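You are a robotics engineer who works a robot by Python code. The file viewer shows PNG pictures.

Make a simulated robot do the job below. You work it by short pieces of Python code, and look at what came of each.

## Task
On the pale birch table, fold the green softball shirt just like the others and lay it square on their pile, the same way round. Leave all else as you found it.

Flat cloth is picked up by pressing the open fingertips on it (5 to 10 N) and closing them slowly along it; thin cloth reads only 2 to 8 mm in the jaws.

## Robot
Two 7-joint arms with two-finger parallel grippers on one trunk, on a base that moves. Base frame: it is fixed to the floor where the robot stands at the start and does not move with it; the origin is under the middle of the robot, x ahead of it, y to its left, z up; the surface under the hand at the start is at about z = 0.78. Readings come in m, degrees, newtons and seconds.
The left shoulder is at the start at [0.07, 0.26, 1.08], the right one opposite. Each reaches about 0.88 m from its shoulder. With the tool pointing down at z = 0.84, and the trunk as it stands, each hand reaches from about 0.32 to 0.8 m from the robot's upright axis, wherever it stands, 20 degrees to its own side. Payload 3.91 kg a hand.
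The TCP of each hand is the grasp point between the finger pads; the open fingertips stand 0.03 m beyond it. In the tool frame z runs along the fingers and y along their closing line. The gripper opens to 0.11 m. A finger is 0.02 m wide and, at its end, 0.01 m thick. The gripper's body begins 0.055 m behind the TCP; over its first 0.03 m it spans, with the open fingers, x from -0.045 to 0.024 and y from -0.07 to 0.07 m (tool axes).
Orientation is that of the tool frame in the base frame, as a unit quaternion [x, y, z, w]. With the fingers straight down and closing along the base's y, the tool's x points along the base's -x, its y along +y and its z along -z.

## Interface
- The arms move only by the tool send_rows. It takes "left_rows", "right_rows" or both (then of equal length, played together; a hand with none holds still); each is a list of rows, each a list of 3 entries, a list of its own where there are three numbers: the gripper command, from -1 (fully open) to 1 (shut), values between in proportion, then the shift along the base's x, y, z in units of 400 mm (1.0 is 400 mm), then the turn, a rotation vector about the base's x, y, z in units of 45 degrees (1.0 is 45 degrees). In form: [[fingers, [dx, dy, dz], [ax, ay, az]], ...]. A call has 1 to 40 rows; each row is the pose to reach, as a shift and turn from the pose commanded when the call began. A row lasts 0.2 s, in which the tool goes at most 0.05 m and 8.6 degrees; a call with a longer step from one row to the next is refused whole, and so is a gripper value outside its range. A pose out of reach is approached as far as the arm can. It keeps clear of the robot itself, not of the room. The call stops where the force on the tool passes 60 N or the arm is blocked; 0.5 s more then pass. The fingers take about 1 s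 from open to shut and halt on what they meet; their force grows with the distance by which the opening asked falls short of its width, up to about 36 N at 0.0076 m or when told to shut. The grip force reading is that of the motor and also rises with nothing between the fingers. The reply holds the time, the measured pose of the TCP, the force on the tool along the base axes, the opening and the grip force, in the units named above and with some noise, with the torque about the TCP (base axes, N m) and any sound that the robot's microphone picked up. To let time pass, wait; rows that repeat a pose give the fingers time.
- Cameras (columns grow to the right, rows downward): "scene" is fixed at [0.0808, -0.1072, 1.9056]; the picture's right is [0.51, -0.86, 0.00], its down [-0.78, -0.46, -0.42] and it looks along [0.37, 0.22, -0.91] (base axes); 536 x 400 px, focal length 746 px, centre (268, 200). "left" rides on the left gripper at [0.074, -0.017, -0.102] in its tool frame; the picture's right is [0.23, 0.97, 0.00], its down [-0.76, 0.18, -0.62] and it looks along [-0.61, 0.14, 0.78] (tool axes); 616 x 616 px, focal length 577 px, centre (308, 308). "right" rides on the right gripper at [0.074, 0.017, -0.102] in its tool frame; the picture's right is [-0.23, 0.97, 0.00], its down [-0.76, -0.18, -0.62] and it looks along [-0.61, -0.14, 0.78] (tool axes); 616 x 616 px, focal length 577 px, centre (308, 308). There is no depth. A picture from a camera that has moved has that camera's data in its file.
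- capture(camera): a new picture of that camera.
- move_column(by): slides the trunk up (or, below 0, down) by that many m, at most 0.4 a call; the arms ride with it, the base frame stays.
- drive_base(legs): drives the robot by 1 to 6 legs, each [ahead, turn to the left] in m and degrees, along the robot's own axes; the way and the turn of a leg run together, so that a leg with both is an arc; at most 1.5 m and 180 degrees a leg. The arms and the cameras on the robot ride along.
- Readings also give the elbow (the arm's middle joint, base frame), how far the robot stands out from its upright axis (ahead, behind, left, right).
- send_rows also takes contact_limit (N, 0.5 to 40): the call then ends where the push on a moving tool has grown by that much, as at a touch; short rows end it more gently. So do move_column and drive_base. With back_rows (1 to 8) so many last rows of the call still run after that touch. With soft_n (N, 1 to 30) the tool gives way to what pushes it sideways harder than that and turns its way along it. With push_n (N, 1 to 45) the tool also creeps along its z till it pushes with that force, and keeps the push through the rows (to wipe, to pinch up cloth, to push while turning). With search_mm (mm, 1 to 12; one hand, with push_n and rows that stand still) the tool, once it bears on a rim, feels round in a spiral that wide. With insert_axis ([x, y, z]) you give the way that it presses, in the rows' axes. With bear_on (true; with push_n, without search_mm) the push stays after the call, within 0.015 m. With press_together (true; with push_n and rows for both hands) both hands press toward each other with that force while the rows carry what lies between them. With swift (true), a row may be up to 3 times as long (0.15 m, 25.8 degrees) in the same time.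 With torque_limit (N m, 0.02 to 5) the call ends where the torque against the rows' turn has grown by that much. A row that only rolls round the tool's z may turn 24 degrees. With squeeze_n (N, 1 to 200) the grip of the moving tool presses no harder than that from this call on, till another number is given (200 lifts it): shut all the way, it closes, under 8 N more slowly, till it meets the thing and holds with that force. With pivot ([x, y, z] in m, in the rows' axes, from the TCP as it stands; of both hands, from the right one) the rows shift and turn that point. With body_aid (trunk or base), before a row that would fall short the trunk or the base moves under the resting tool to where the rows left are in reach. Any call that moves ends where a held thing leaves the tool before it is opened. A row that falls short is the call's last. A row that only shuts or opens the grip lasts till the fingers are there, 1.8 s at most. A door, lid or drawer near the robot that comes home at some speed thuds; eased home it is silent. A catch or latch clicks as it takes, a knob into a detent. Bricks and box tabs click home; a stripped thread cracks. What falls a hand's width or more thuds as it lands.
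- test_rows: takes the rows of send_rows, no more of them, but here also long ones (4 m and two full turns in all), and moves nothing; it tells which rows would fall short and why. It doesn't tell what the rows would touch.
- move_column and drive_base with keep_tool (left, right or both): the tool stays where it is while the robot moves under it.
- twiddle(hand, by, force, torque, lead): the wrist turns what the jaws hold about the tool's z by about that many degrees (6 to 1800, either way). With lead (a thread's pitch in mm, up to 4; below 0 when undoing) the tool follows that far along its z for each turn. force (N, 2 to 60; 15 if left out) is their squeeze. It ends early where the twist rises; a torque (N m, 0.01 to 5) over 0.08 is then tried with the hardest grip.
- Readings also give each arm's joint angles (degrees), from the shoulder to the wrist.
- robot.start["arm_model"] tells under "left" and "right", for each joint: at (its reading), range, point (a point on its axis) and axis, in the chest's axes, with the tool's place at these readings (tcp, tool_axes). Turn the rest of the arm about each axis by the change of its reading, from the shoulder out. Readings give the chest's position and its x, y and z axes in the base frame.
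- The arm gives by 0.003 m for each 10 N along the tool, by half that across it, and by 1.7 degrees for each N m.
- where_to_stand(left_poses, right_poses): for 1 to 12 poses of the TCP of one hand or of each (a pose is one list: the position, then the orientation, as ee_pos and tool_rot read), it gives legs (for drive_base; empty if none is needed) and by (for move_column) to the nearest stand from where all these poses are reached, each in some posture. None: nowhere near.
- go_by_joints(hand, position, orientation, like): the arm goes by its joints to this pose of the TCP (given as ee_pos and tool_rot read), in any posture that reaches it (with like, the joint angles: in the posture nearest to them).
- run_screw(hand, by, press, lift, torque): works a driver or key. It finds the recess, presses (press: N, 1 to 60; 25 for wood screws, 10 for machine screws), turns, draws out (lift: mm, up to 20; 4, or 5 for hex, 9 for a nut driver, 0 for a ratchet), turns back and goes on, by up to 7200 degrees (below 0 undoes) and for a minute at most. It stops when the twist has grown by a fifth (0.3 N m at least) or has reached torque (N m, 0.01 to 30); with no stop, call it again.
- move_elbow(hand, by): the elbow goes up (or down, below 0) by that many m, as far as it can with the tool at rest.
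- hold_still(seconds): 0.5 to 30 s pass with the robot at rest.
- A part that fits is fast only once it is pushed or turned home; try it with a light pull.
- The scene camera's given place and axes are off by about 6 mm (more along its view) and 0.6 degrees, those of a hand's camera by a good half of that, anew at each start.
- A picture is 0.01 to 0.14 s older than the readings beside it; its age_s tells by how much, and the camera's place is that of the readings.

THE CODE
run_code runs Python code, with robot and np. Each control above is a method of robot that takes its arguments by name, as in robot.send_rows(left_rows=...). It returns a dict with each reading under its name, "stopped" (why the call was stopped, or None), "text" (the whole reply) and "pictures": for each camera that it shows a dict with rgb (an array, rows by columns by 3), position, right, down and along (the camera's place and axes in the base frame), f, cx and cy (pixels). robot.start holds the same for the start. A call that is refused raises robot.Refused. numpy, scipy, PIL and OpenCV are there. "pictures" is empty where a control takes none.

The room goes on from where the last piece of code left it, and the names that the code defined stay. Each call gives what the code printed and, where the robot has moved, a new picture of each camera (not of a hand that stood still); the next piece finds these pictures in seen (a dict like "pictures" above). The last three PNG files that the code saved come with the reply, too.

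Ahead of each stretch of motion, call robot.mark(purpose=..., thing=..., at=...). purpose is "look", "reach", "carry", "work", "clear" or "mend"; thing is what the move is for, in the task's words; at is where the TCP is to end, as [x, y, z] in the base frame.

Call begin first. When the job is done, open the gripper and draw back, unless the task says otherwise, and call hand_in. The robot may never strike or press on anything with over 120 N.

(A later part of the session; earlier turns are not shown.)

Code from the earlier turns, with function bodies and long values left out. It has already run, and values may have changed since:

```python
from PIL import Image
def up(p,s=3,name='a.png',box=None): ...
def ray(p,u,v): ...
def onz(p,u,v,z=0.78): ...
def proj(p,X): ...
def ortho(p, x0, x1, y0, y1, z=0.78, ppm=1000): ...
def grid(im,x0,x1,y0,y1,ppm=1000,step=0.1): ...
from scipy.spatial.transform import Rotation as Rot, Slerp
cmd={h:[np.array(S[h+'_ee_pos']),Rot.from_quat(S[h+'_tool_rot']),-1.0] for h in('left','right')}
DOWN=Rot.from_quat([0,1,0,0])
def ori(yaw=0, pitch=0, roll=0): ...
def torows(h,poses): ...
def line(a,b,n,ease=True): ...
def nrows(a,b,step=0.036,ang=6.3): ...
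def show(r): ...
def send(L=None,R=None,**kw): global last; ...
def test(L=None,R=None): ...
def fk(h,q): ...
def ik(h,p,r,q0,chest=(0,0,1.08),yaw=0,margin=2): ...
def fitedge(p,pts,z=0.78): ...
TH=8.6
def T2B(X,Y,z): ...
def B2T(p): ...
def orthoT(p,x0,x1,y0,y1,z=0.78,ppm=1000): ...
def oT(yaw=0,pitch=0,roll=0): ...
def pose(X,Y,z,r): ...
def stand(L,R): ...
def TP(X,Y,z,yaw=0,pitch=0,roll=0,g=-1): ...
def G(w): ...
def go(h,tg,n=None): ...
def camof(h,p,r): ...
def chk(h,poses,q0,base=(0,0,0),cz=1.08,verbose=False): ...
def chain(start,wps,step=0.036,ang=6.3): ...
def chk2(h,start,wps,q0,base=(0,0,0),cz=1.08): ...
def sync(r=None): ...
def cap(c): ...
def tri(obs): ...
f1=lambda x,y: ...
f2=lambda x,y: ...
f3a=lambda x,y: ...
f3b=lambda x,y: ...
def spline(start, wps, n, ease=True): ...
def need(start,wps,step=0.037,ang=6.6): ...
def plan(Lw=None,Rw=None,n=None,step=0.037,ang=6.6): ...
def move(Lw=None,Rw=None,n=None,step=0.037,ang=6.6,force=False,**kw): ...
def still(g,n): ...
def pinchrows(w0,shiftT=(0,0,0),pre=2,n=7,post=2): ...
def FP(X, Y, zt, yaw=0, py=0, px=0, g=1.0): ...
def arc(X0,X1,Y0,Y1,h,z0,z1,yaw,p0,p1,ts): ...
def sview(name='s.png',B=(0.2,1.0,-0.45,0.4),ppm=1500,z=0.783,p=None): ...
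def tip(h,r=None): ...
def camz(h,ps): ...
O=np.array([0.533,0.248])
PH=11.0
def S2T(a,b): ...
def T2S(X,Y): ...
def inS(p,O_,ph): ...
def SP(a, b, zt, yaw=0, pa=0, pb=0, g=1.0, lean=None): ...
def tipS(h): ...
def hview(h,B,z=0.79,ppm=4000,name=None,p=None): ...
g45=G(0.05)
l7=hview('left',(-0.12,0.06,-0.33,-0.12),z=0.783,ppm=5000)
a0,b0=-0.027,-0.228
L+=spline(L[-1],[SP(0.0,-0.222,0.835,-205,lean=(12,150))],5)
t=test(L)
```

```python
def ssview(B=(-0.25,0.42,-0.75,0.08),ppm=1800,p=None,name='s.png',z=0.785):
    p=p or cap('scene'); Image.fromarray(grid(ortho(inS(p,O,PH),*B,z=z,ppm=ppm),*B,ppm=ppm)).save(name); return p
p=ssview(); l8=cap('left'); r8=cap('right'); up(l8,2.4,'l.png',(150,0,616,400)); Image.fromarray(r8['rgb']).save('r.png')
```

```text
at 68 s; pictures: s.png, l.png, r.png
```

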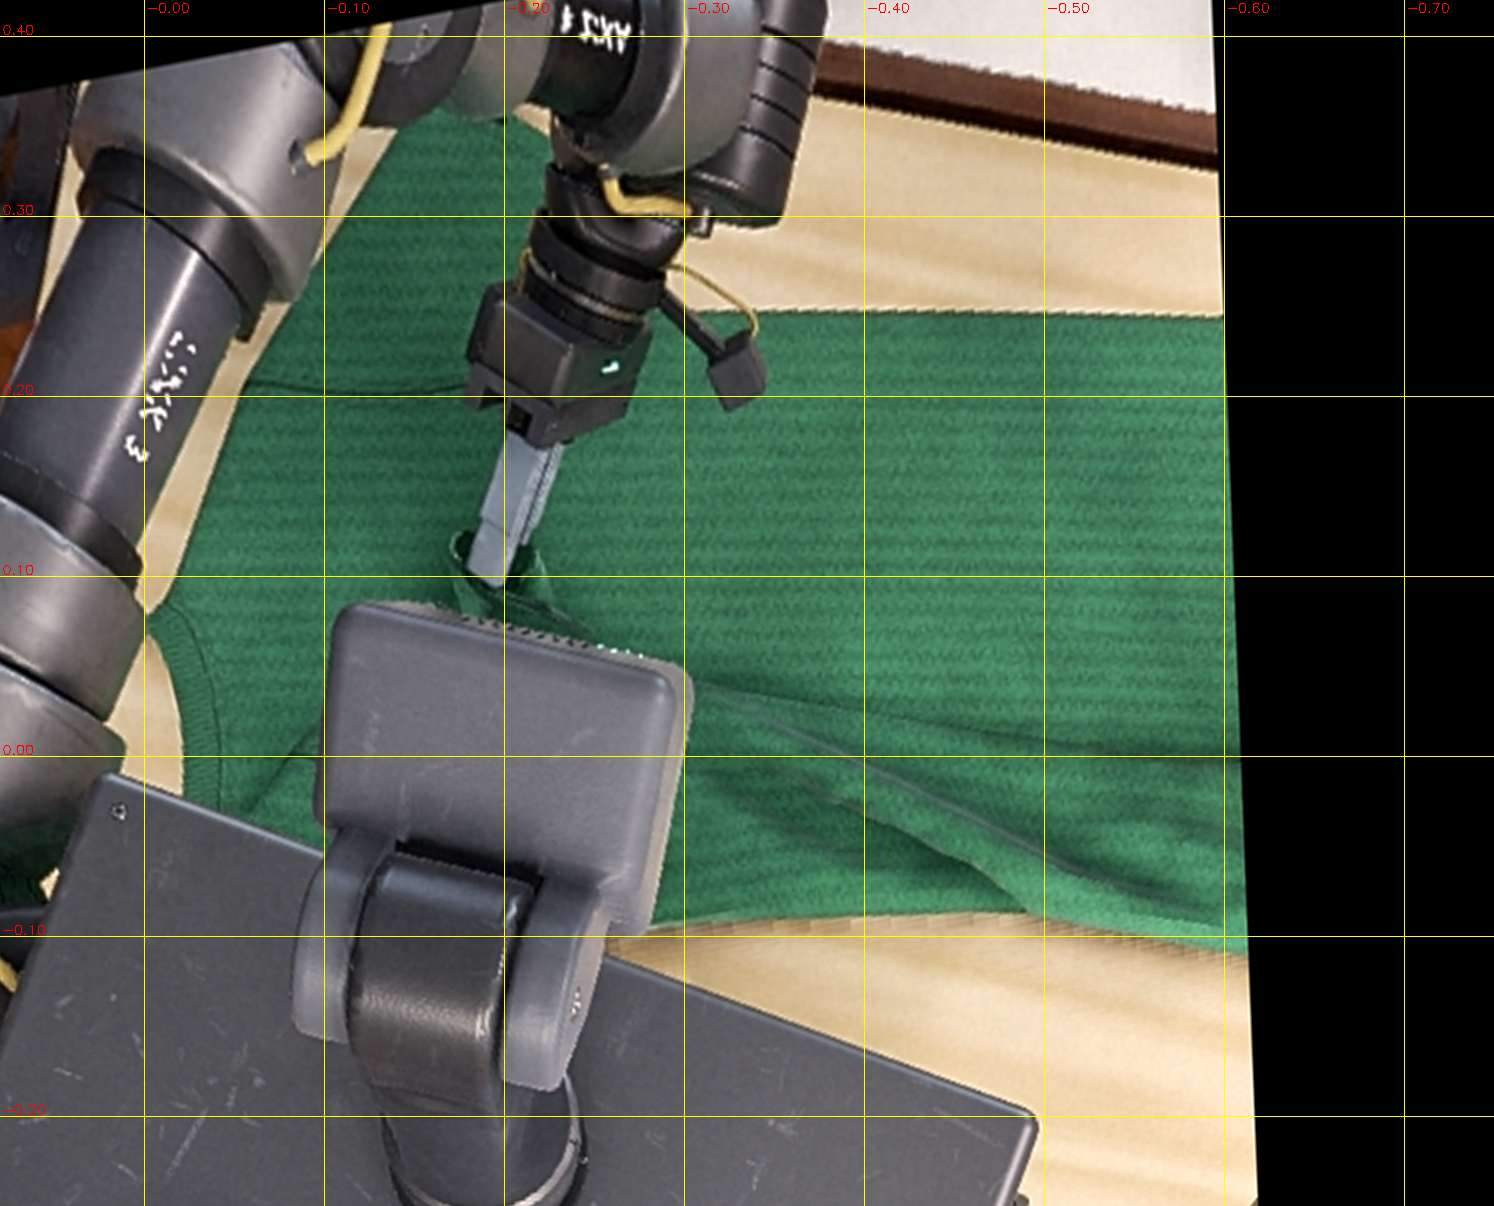

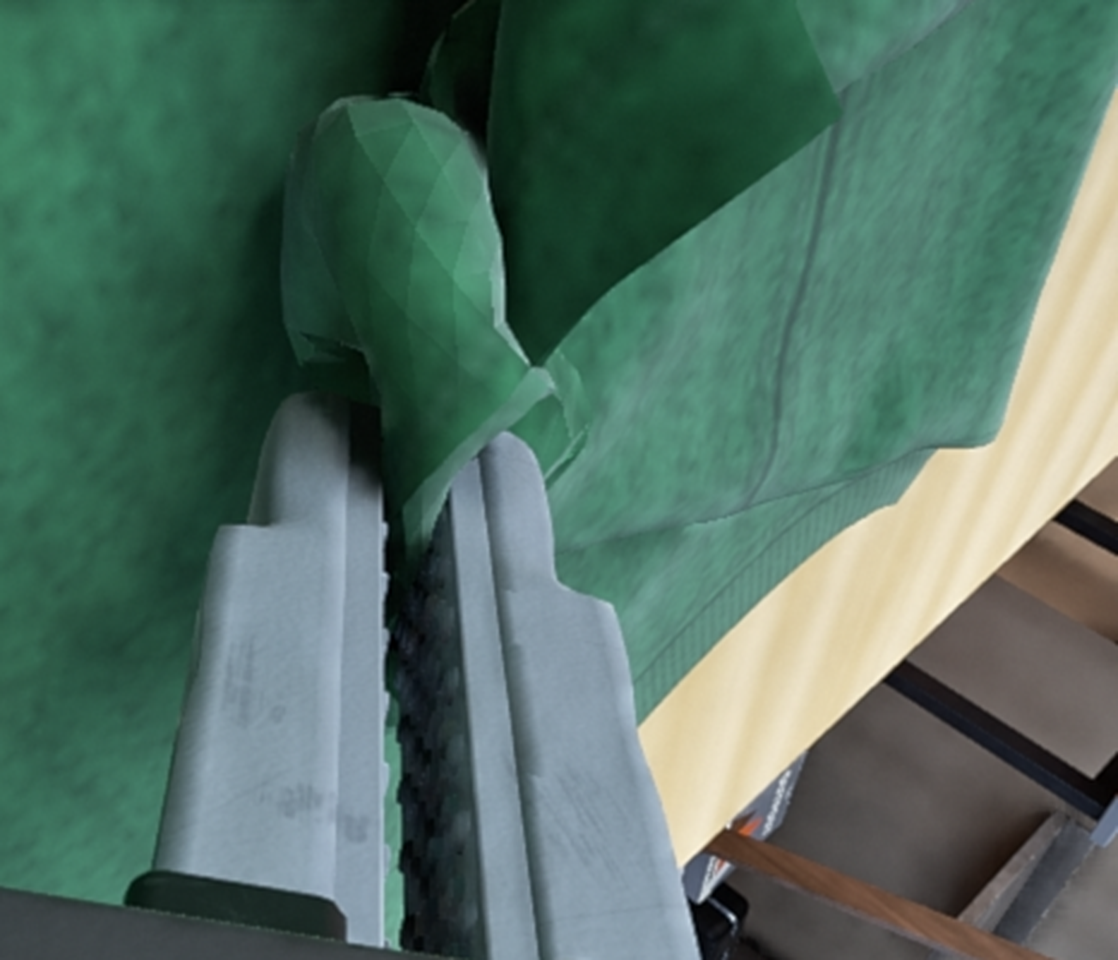

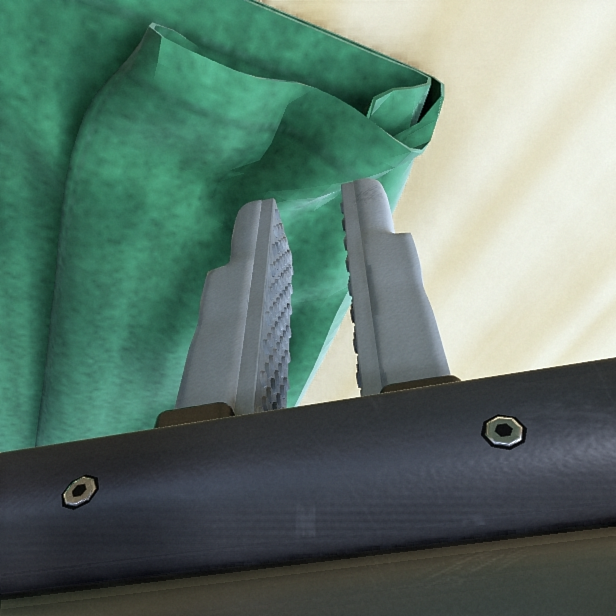

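```python
hview('right',(-0.17,0.08,-0.75,-0.45),p=r8,name='r8.png')
robot.mark(purpose='mend',thing='near flap of the green softball shirt',at=SP(-0.2,-0.25,0.87,-170,pa=-50)[0].round(3).tolist())
r=move([SP(0.035,-0.215,0.84,-240,lean=(25,160)),SP(-0.04,-0.24,0.865,-175,pa=-30),SP(-0.13,-0.25,0.89,-160,pa=-45),SP(-0.2,-0.245,0.87,-160,pa=-50)],None)
p=ssview()
```

```text
left [0.4045 0.0345 0.8896] [ 0.853  0.306 -0.423 -0.001] F [0.0, -0.2, 0.4] w 0.0046 gf 4.6 J [82.7, 18.1, -91.7, 131.2, -55.4, 27.9, 69.7] elb [0.63, 0.348, 1.072]
right [ 0.6358 -0.3005  0.8596] [ 0.923 -0.378 -0.06   0.036] F [0.2, -0.2, -0.3] w 0.0161 gf 0.0 J [112.8, 38.7, -125.7, 116.9, -67.1, 13.9, 28.0] elb [0.557, -0.478, 1.223]
stopped None t 73.9 base [0.1936, 0.0038, -0.2] chest [0.1938, -0.0003, 1.1195]
at 74 s; pictures: scene, left, r8.png, s.png
```

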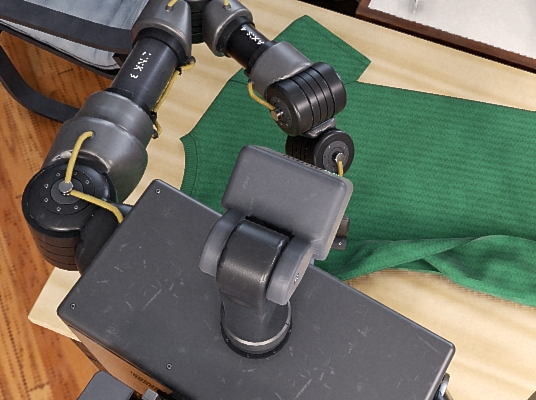

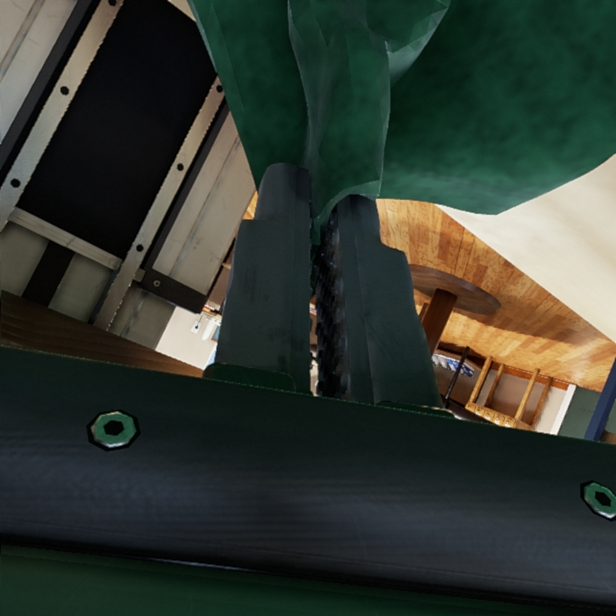

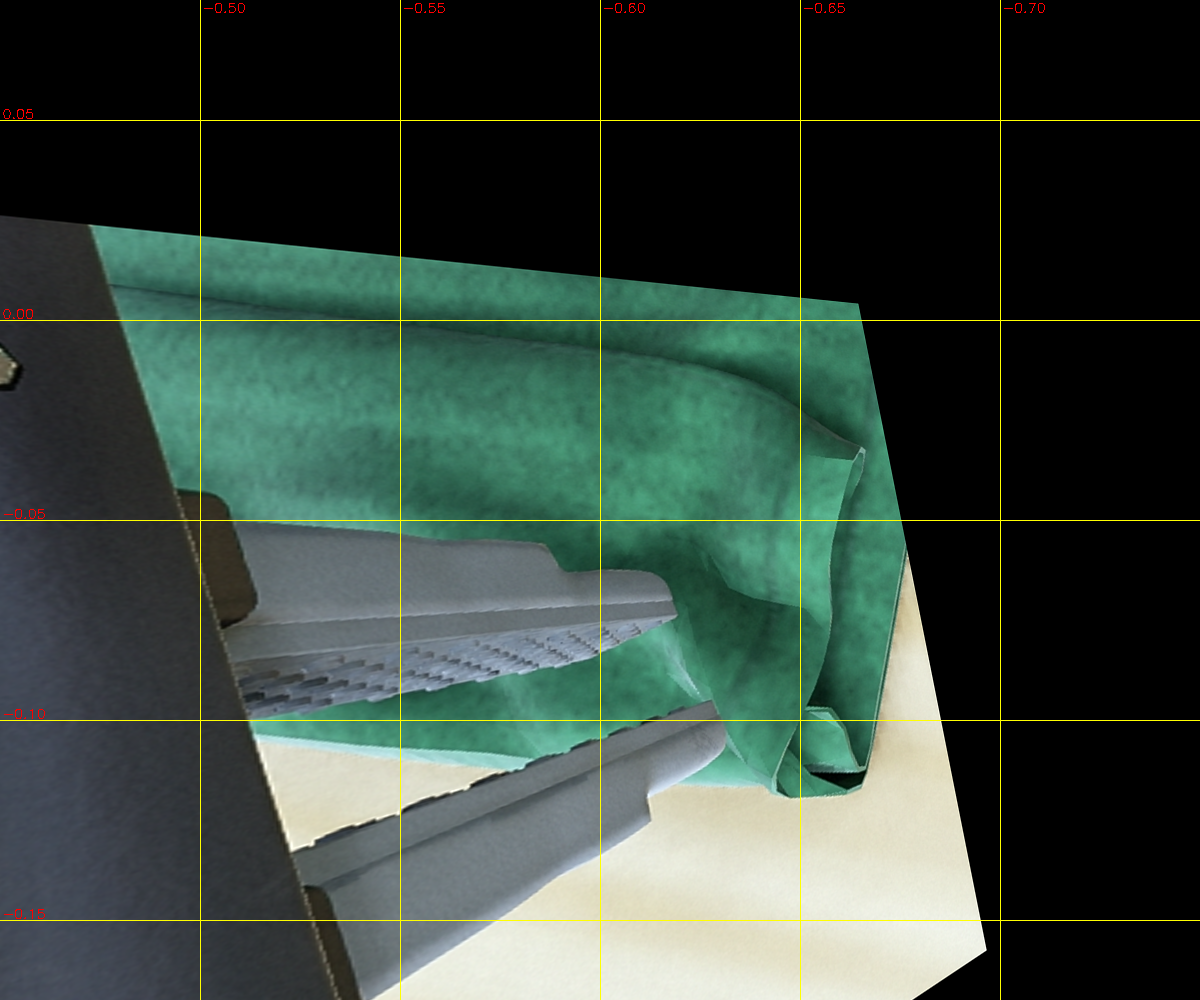

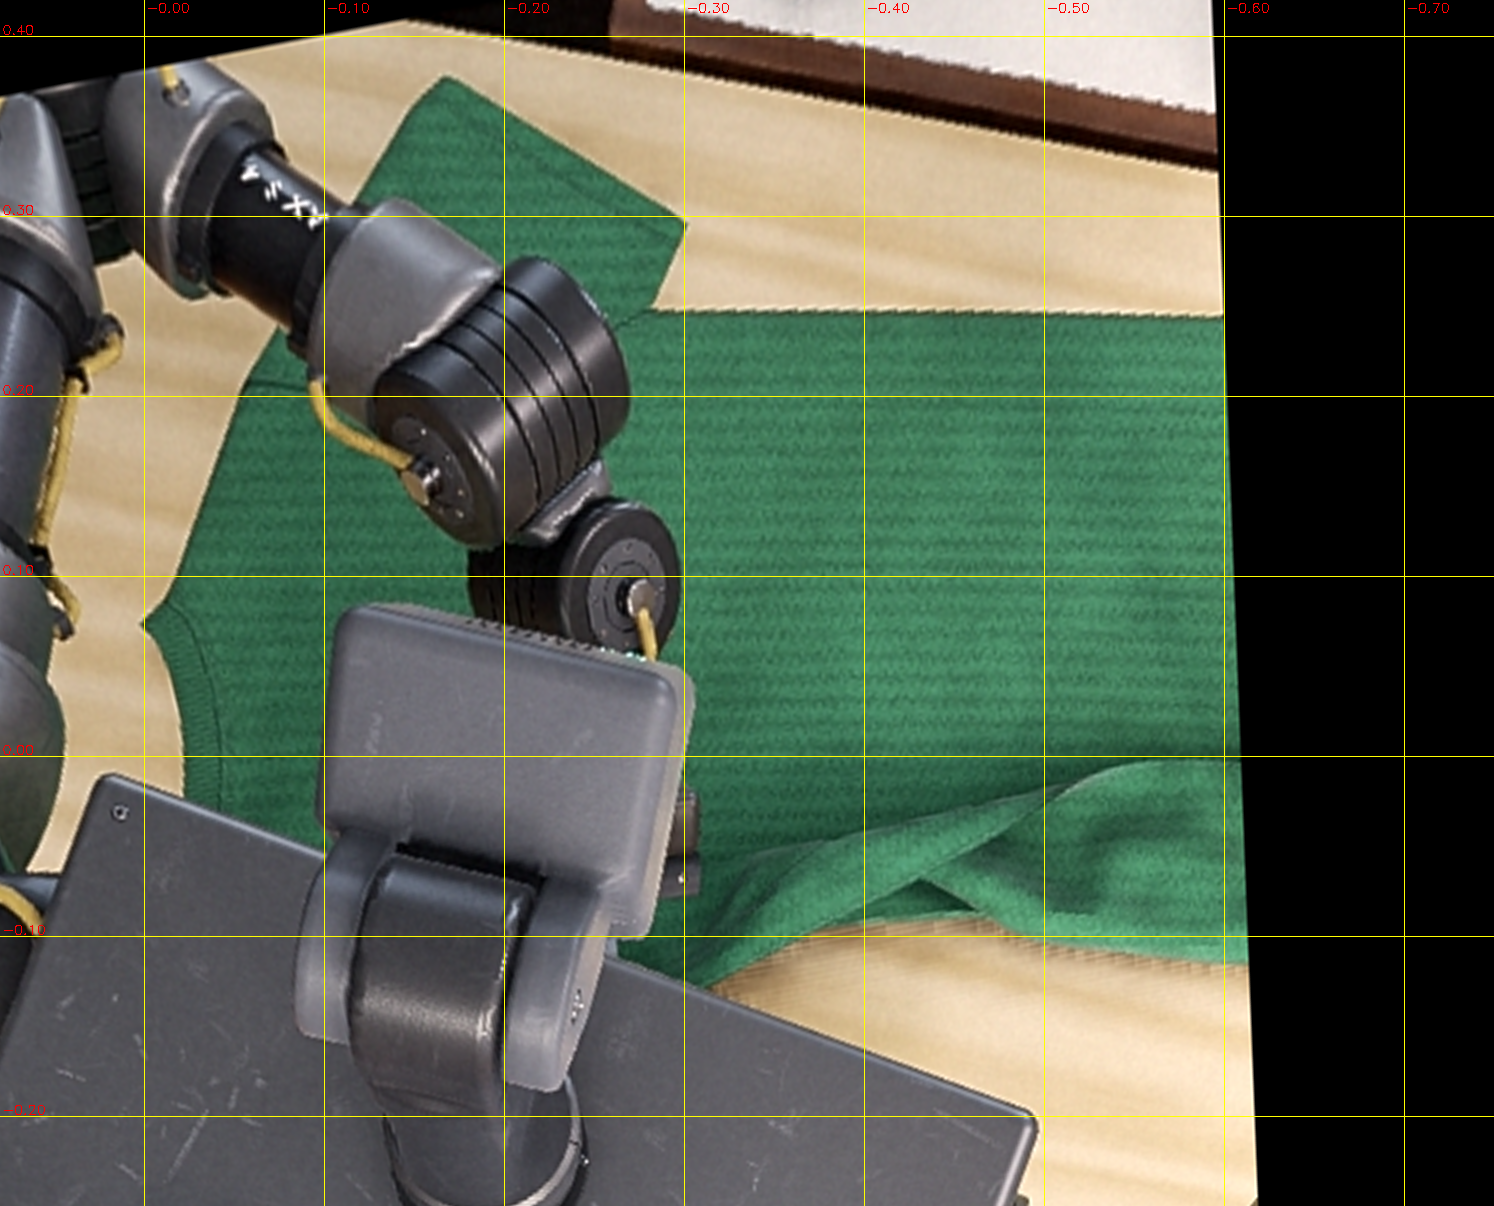

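```python
r9=cap('right')
g35=G(0.035)
robot.mark(purpose='mend',thing='hem corner of the near flap of the green softball shirt',at=SP(-0.035,-0.65,0.80,90,pa=-35)[0].round(3).tolist())
r=move(None,[SP(-0.005,-0.65,0.835,90,pa=-35,g=g35)])
hview('right',(-0.15,0.06,-0.72,-0.5),p=r9,name='r9.png',z=0.783,ppm=4500)
r10=hview('right',(-0.15,0.06,-0.72,-0.5),name='r10.png',z=0.783,ppm=4500)
print(inS(r9,O,PH)['position'],inS(r10,O,PH)['position'])
```

```text
left [0.4047 0.0346 0.8899] [ 0.853  0.307 -0.423  0.   ] F [0.5, -0.3, 0.7] w 0.0046 gf 4.8 J [82.7, 18.2, -91.7, 131.1, -55.4, 27.9, 69.6] elb [0.63, 0.348, 1.072]
right [ 0.7183 -0.2833  0.8597] [ 0.779 -0.551 -0.173  0.244] F [-0.1, -0.1, -1.1] w 0.0361 gf 0.0 J [104.2, 5.7, -146.5, 64.2, -83.8, 54.0, 17.1] elb [0.636, -0.281, 1.188]
stopped None t 76.8 base [0.1936, 0.0038, -0.2] chest [0.1937, -0.0001, 1.1197]
[-0.04157135 -0.71467907  0.9564    ] [ 0.0556381  -0.72339304  0.9534    ]
at 77 s; pictures: scene, right, r9.png, r10.png
```

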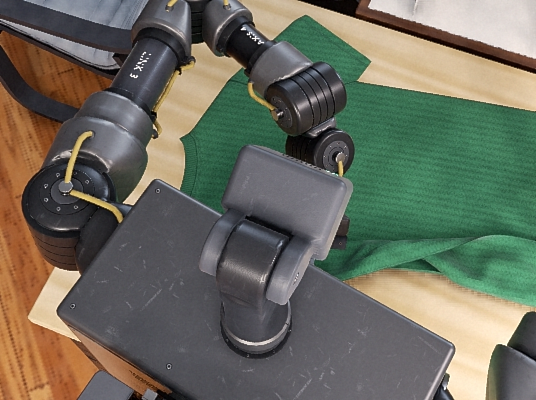

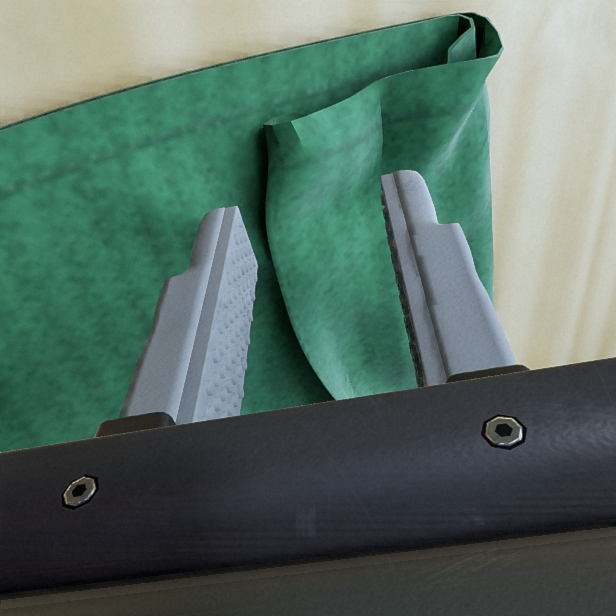

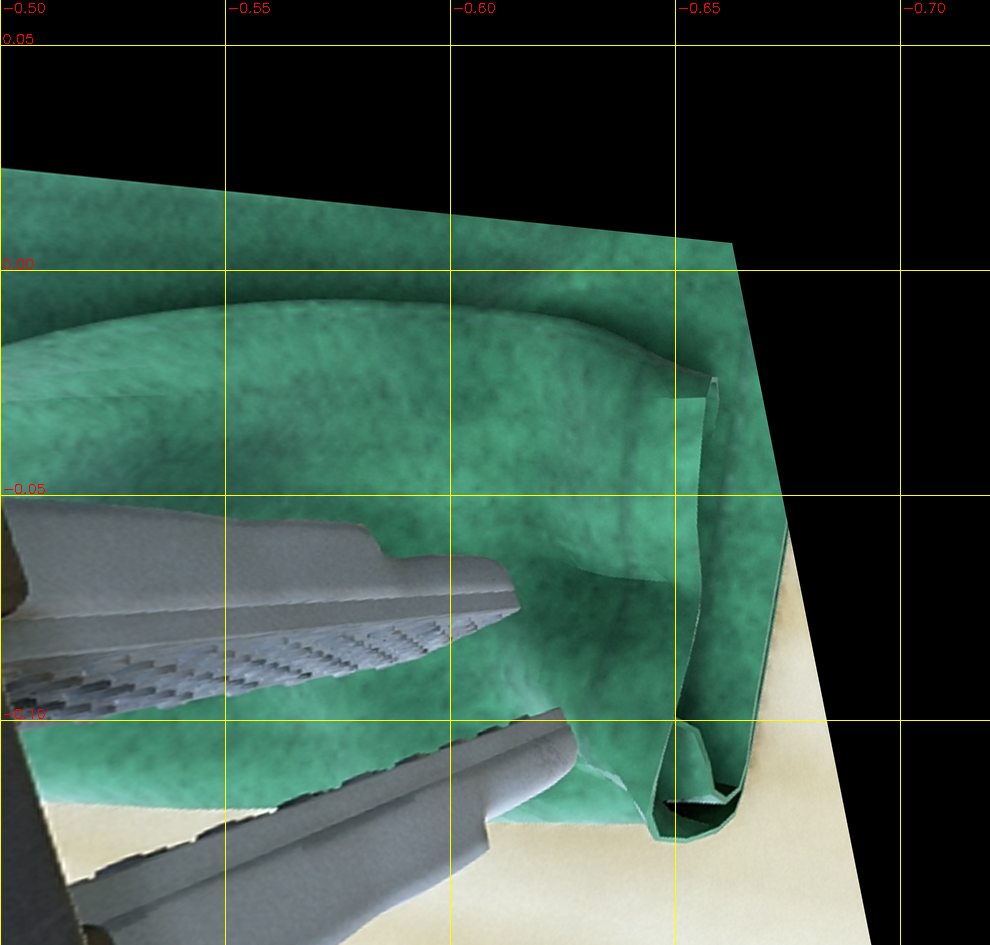

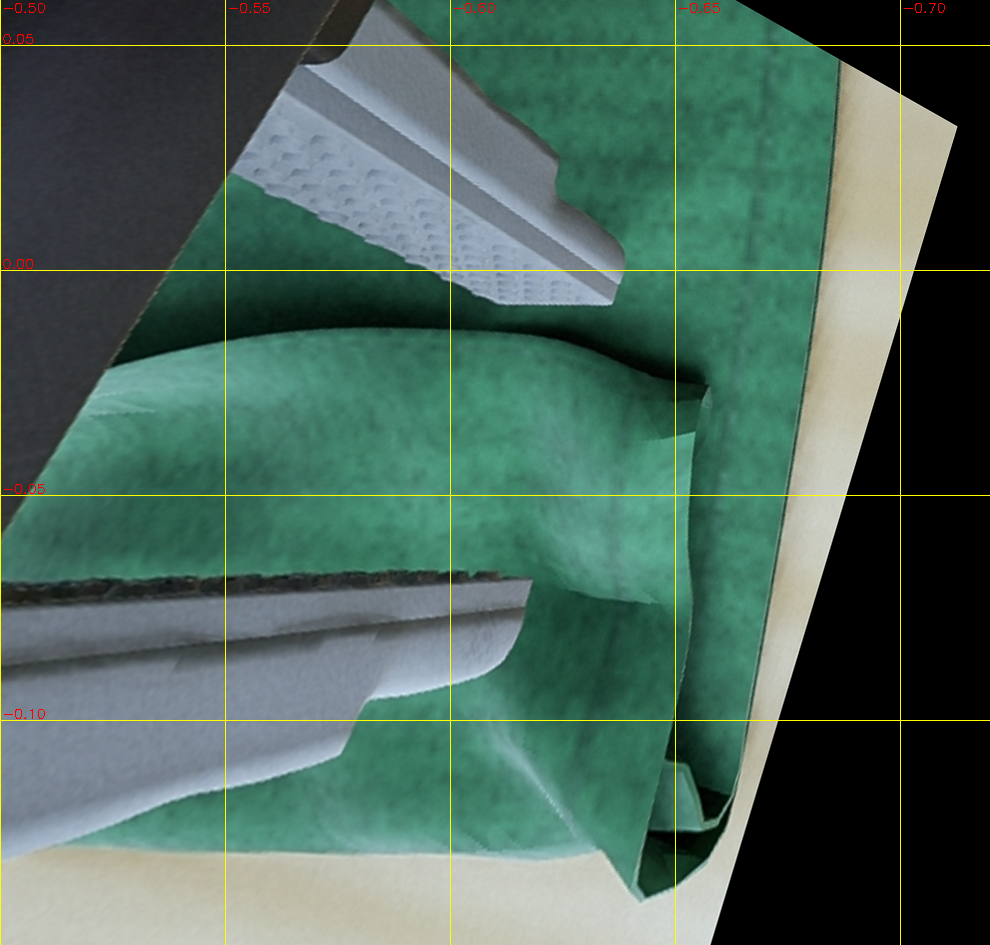

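```python
b0=-0.633
R=spline(cmd['right'],[SP(-0.022,b0,0.808,90,pa=-10,g=g35),SP(-0.025,b0,0.7875,90,pa=-3,g=g35)],7)
for w in(0.028,0.021,0.014,0.007,0.0):
    R.append(SP(-0.025-(0.035-w)*0.42,b0,0.7875,90,pa=-3,g=G(w)))
R+=[R[-1]]*2
R+=spline(R[-1],[SP(-0.055,b0,0.815,90,pa=0)],3)
t=test(None,R); print(t)
if t.startswith('every'):
    r=send(None,R); show(r)
```

```text
every row is in reach
left [0.4048 0.0346 0.8899] [ 0.853  0.307 -0.423  0.   ] F [0.3, -0.2, 0.3] w 0.0046 gf 4.7 J [82.7, 18.2, -91.7, 131.1, -55.4, 27.9, 69.6] elb [0.63, 0.348, 1.072]
right [ 0.6497 -0.2898  0.8452] [ 0.817 -0.577 -0.001 -0.001] F [-0.2, -0.2, 0.2] w 0.0024 gf 34.1 J [110.5, 39.7, -124.4, 119.4, -64.2, 3.8, 56.3] elb [0.557, -0.483, 1.211]
stopped None t 80.7 base [0.1936, 0.0038, -0.2] chest [0.1938, -0.0002, 1.1198]
at 81 s; pictures: scene, right
```

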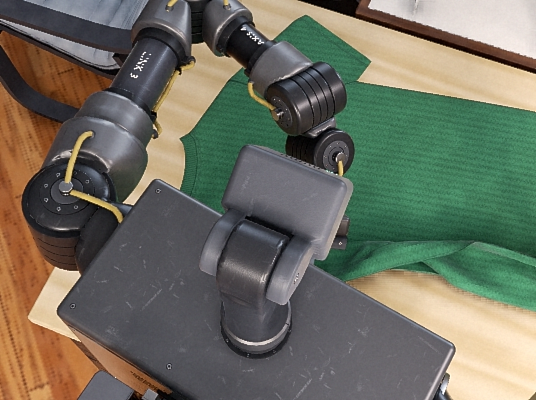

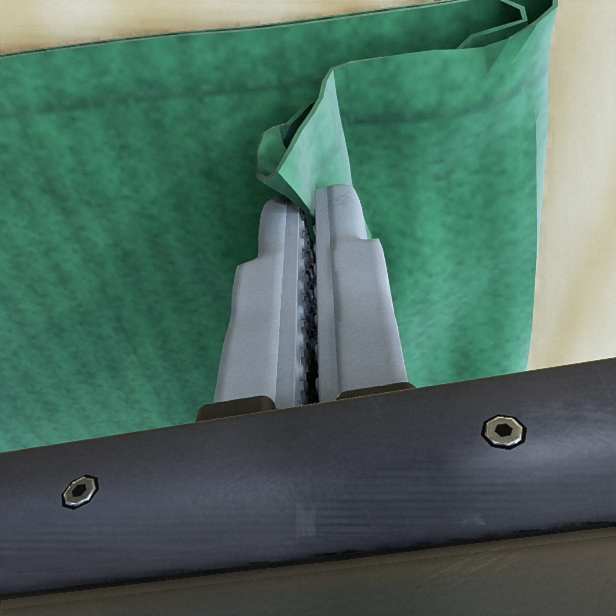

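```python
last=robot.drive_base(legs=[[-0.14,0]],keep_tool='both'); show(last); sync()
Ow,PHw=O.copy(),PH
Rw=[SP(-0.12,-0.65,0.85,90,pa=0),SP(-0.2,-0.662,0.83,90,pa=0)]
Lw=[SP(-0.25,-0.23,0.86,-160,pa=-45),SP(-0.29,-0.218,0.835,-160,pa=-40)]
O=np.array([0.525,0.25]); PH=3.0
Rw+=[SP(-0.235,-0.668,0.805,90,pa=0)]
Lw+=[SP(-0.315,-0.212,0.815,-155,pa=-30)]
r=move(Lw,Rw,step=0.02)
p=ssview(B=(-0.35,0.42,-0.75,0.08),ppm=1600)
```

```text
left [0.4053 0.0344 0.8899] [ 0.853  0.307 -0.423  0.   ] F [0.1, -0.1, 0.4] w 0.0046 gf 4.3 J [91.1, 16.0, -99.3, 102.3, -63.1, 46.6, 43.5] elb [0.497, 0.334, 1.122]
right [ 0.65   -0.2898  0.845 ] [ 0.817 -0.577 -0.002  0.   ] F [0.1, 0.2, 0.2] w 0.0024 gf 34.1 J [106.1, 27.3, -126.1, 82.9, -63.2, 17.7, 35.6] elb [0.463, -0.412, 1.199]
stopped None t 84.6 base [0.0536, 0.0005, -0.1] chest [0.0539, 0.0001, 1.1202]
left [0.2311 0.0575 0.8411] [ 0.916  0.302 -0.26  -0.03 ] F [0.7, -0.3, 0.3] w 0.0046 gf 4.7 J [85.9, 6.9, -98.6, 142.4, -62.3, 7.0, 81.6] elb [0.502, 0.275, 1.089]
right [ 0.3858 -0.3758  0.835 ] [ 0.775 -0.632  0.001  0.001] F [0.0, 0.7, 0.4] w 0.0024 gf 33.9 J [115.0, 61.3, -130.8, 141.2, -69.3, -6.7, 62.9] elb [0.315, -0.581, 1.188]
stopped None t 88.3 base [0.0537, 0.0005, -0.1] chest [0.0543, 0.0001, 1.1205]
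at 88 s; pictures: scene, right, left, s.png
```

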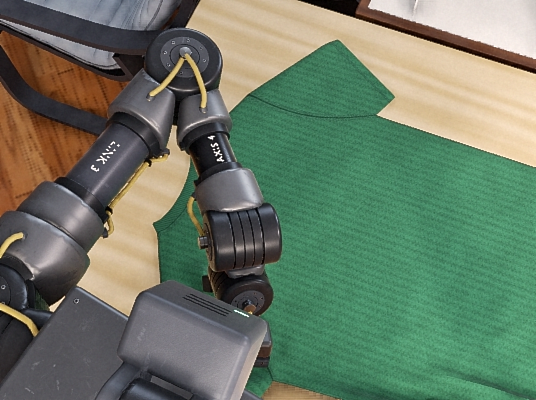

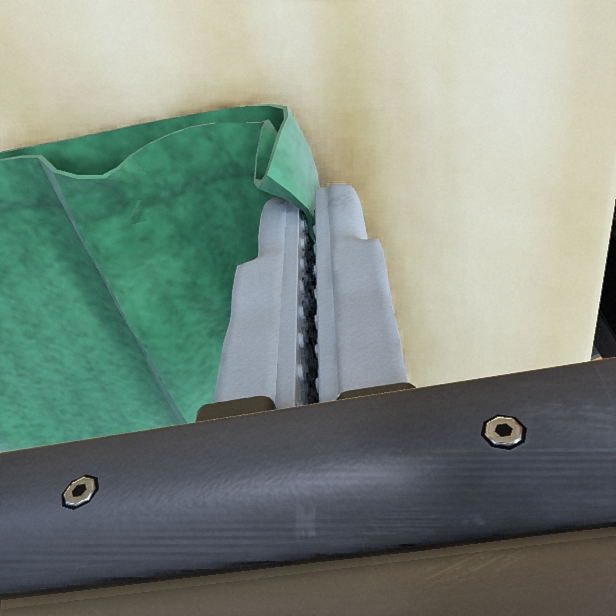

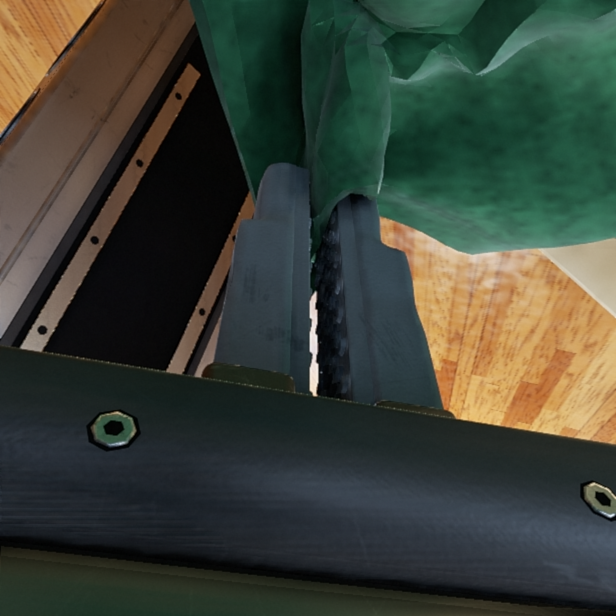

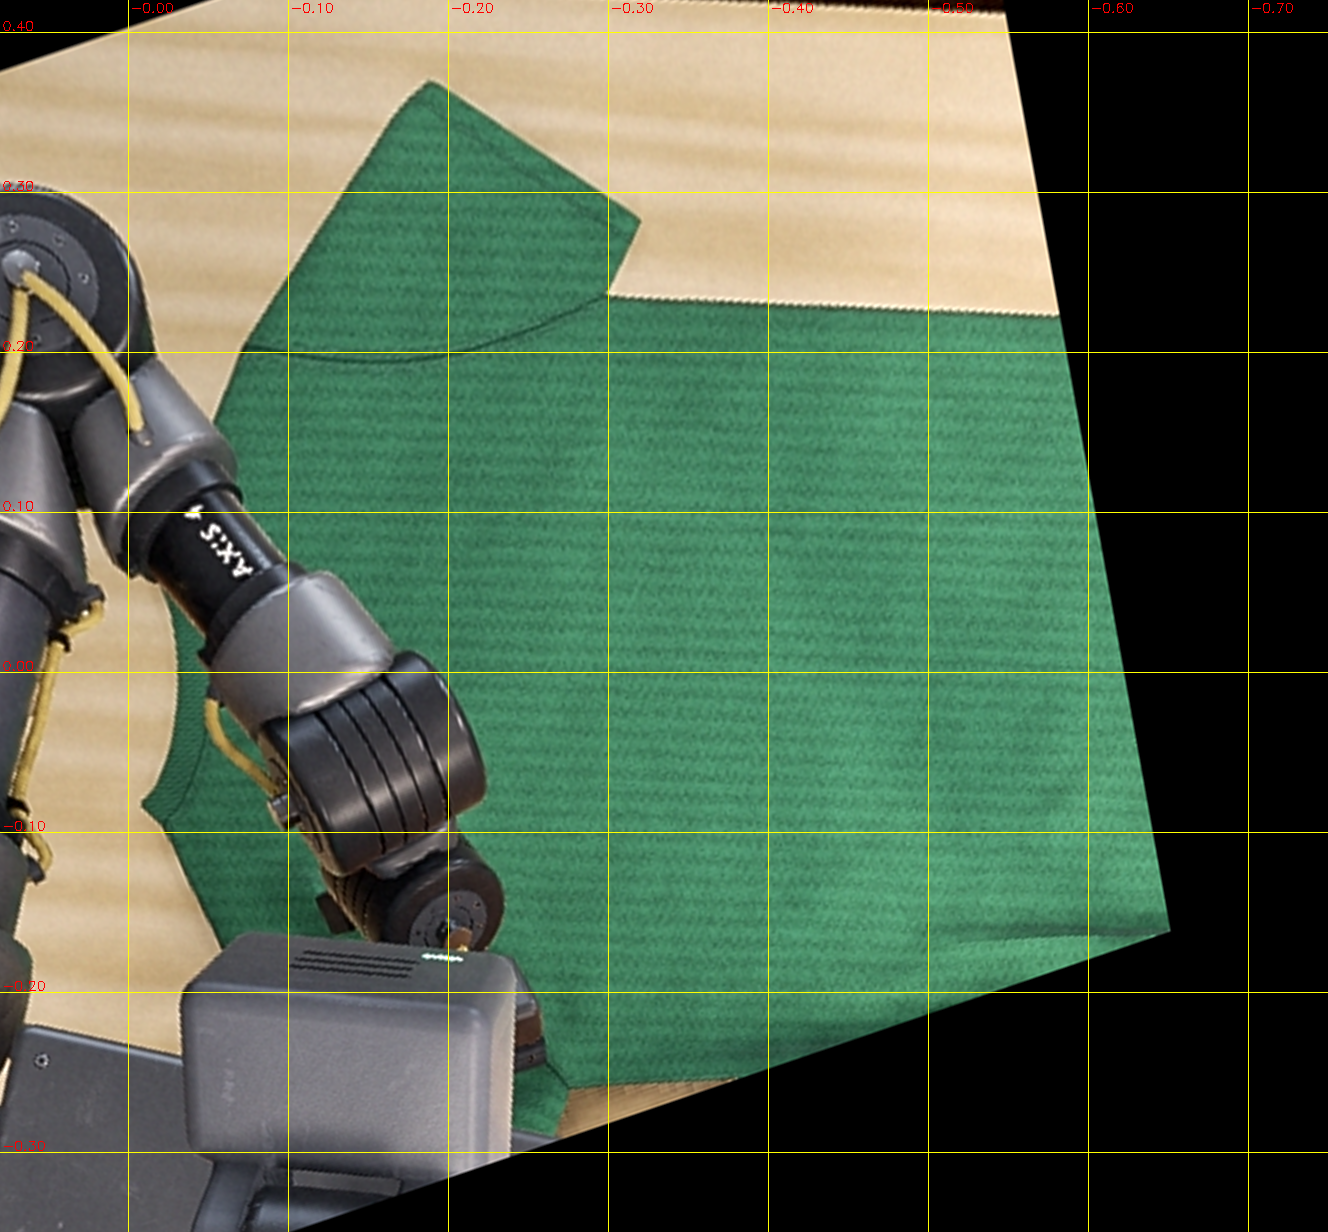

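```python
O=np.array([0.527,0.245]); PH=0.0
print(tipS('left'),tipS('right'))
Lw=[SP(-0.225,-0.21,0.875,-152,pa=-50),SP(-0.145,-0.207,0.885,-150,pa=-55),SP(-0.075,-0.207,0.865,-150,pa=-55),SP(-0.025,-0.208,0.82,-150,pa=-52)]
Rw=[SP(-0.172,-0.672,0.838,90,pa=-8),SP(-0.128,-0.672,0.85,90,pa=-18),SP(-0.085,-0.672,0.832,90,pa=-28),SP(-0.058,-0.672,0.803,90,pa=-32)]
robot.mark(purpose='work',thing='fold the near side of the green softball shirt',at=Lw[-1][0].round(3).tolist())
r=move(Lw,Rw,n=16)
p=ssview(B=(-0.3,0.42,-0.75,0.08),ppm=1600)
```

```text
[-0.305  -0.2235  0.8152] [-0.2017 -0.6744  0.805 ]
left [0.5144 0.1149 0.8385] [ 0.848  0.297 -0.432 -0.083] F [0.1, -0.5, 0.2] w 0.0046 gf 4.3 J [98.9, -1.0, -140.5, 67.5, -65.7, 77.0, 5.3] elb [0.501, 0.233, 1.156]
right [ 0.5431 -0.3493  0.8283] [ 0.731 -0.626 -0.176  0.209] F [-0.1, 0.3, -0.6] w 0.0024 gf 34.7 J [103.4, 23.3, -137.9, 77.1, -79.1, 41.2, 31.8] elb [0.475, -0.391, 1.181]
stopped None t 92.1 base [0.0536, 0.0005, -0.1] chest [0.0541, -0.0002, 1.1211]
at 92 s; pictures: scene, right, left, s.png
```

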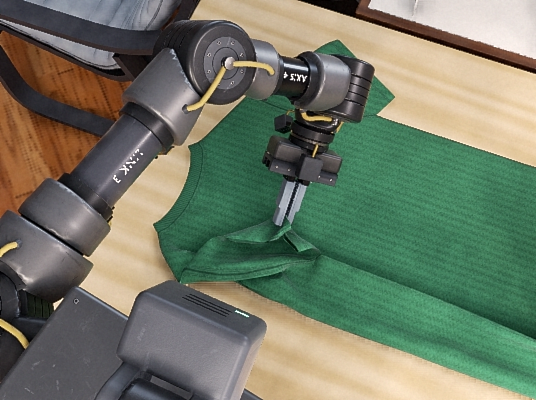

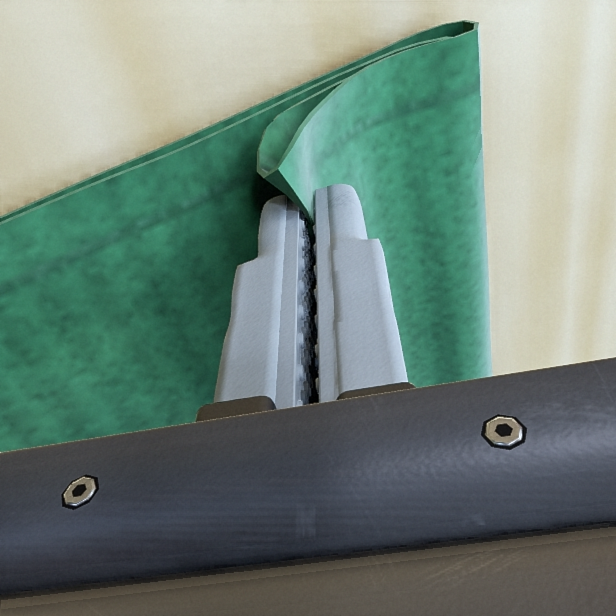

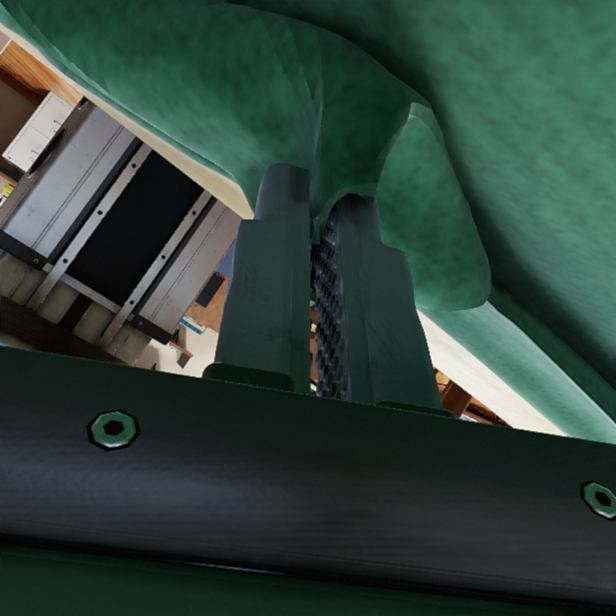

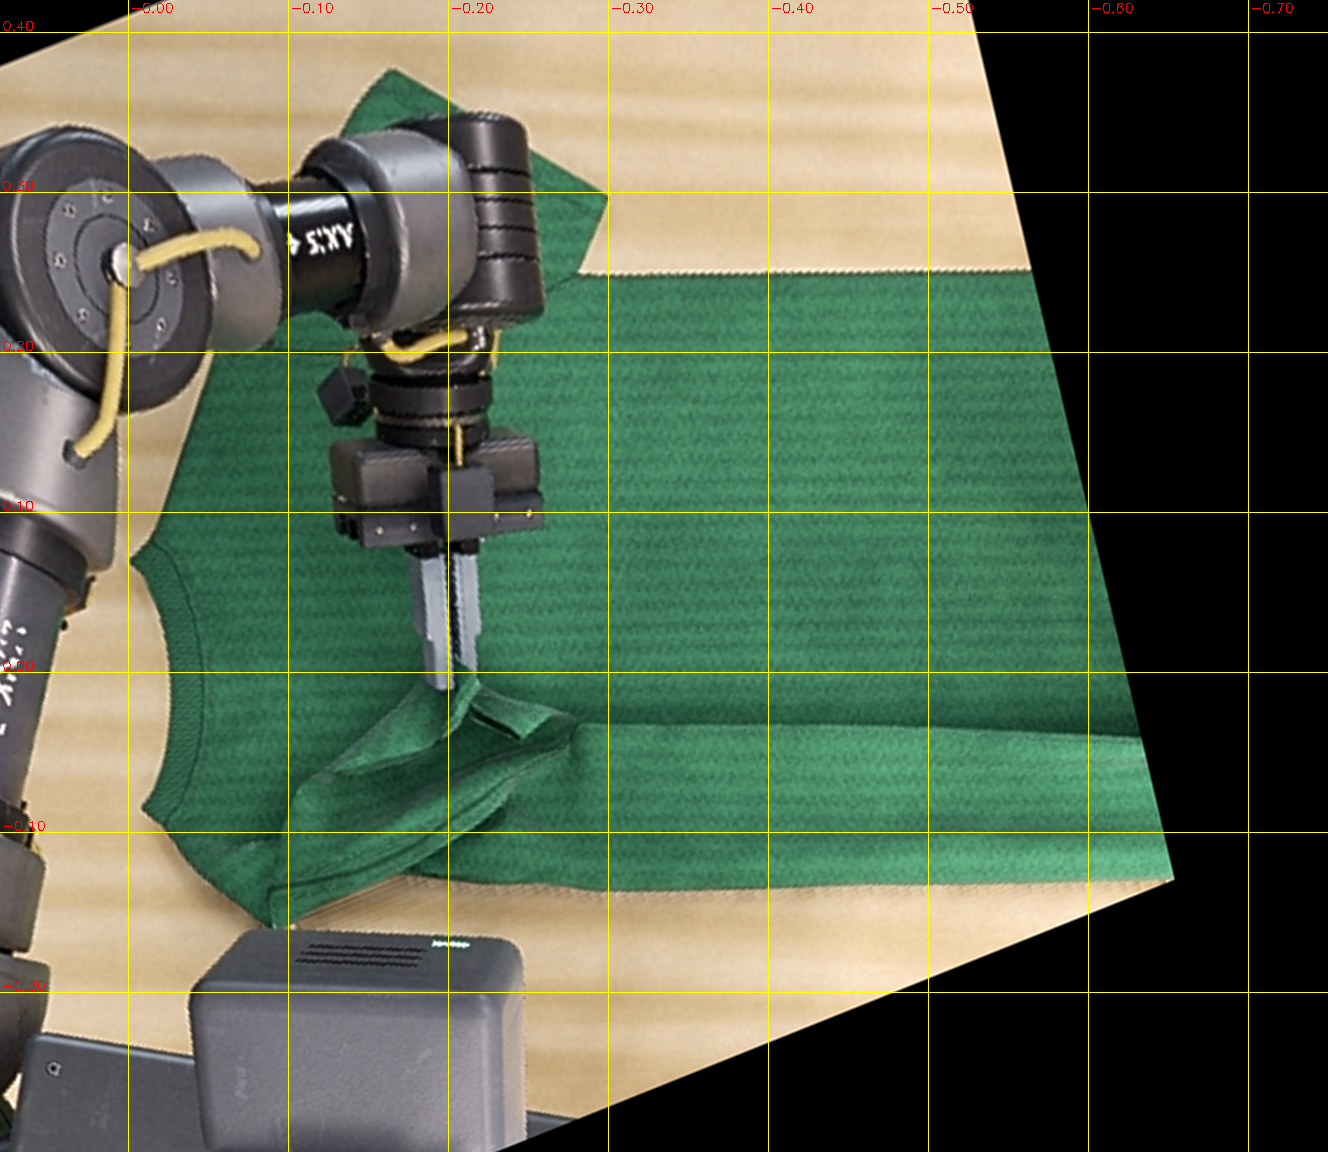

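```python
g14=G(0.014); g7=G(0.06)
R=[SP(-0.055,-0.674,0.799,90,pa=-35),SP(-0.053,-0.674,0.799,90,pa=-36,g=g14),SP(-0.048,-0.674,0.799,90,pa=-36,g=g14),SP(-0.035,-0.674,0.799,90,pa=-33,g=g14),SP(-0.018,-0.674,0.80,90,pa=-29,g=g14)]
R+=spline(R[-1],[SP(-0.005,-0.665,0.83,90,pa=-20,g=g14),SP(-0.05,-0.55,0.86,90,pa=-5,g=g7),SP(-0.082,-0.38,0.85,90,g=g7),SP(-0.082,-0.315,0.825,90,g=g7)],13)
t=test(None,R); print(t)
robot.mark(purpose='reach',thing='hold down the near flap of the green softball shirt',at=SP(-0.082,-0.315,0.787,90)[0].round(3).tolist())
if t.startswith('every'):
    r=send(None,R); show(r); p=ssview(B=(-0.3,0.42,-0.75,0.08),ppm=1600)
```

```text
every row is in reach
left [0.5144 0.115  0.8386] [ 0.848  0.297 -0.432 -0.082] F [0.3, -0.3, 0.4] w 0.0046 gf 4.1 J [99.0, -1.0, -140.4, 67.5, -65.7, 77.0, 5.4] elb [0.501, 0.233, 1.156]
right [ 0.4503 -0.003   0.855 ] [ 0.758 -0.652  0.    -0.001] F [0.2, -0.2, 0.0] w 0.0594 gf 0.1 J [106.4, -2.4, -110.2, 113.3, -64.6, 7.0, 105.7] elb [0.488, -0.216, 1.217]
stopped None t 96.4 base [0.0536, 0.0005, -0.1] chest [0.054, -0.0001, 1.1205]
at 96 s; pictures: scene, right, s.png
```

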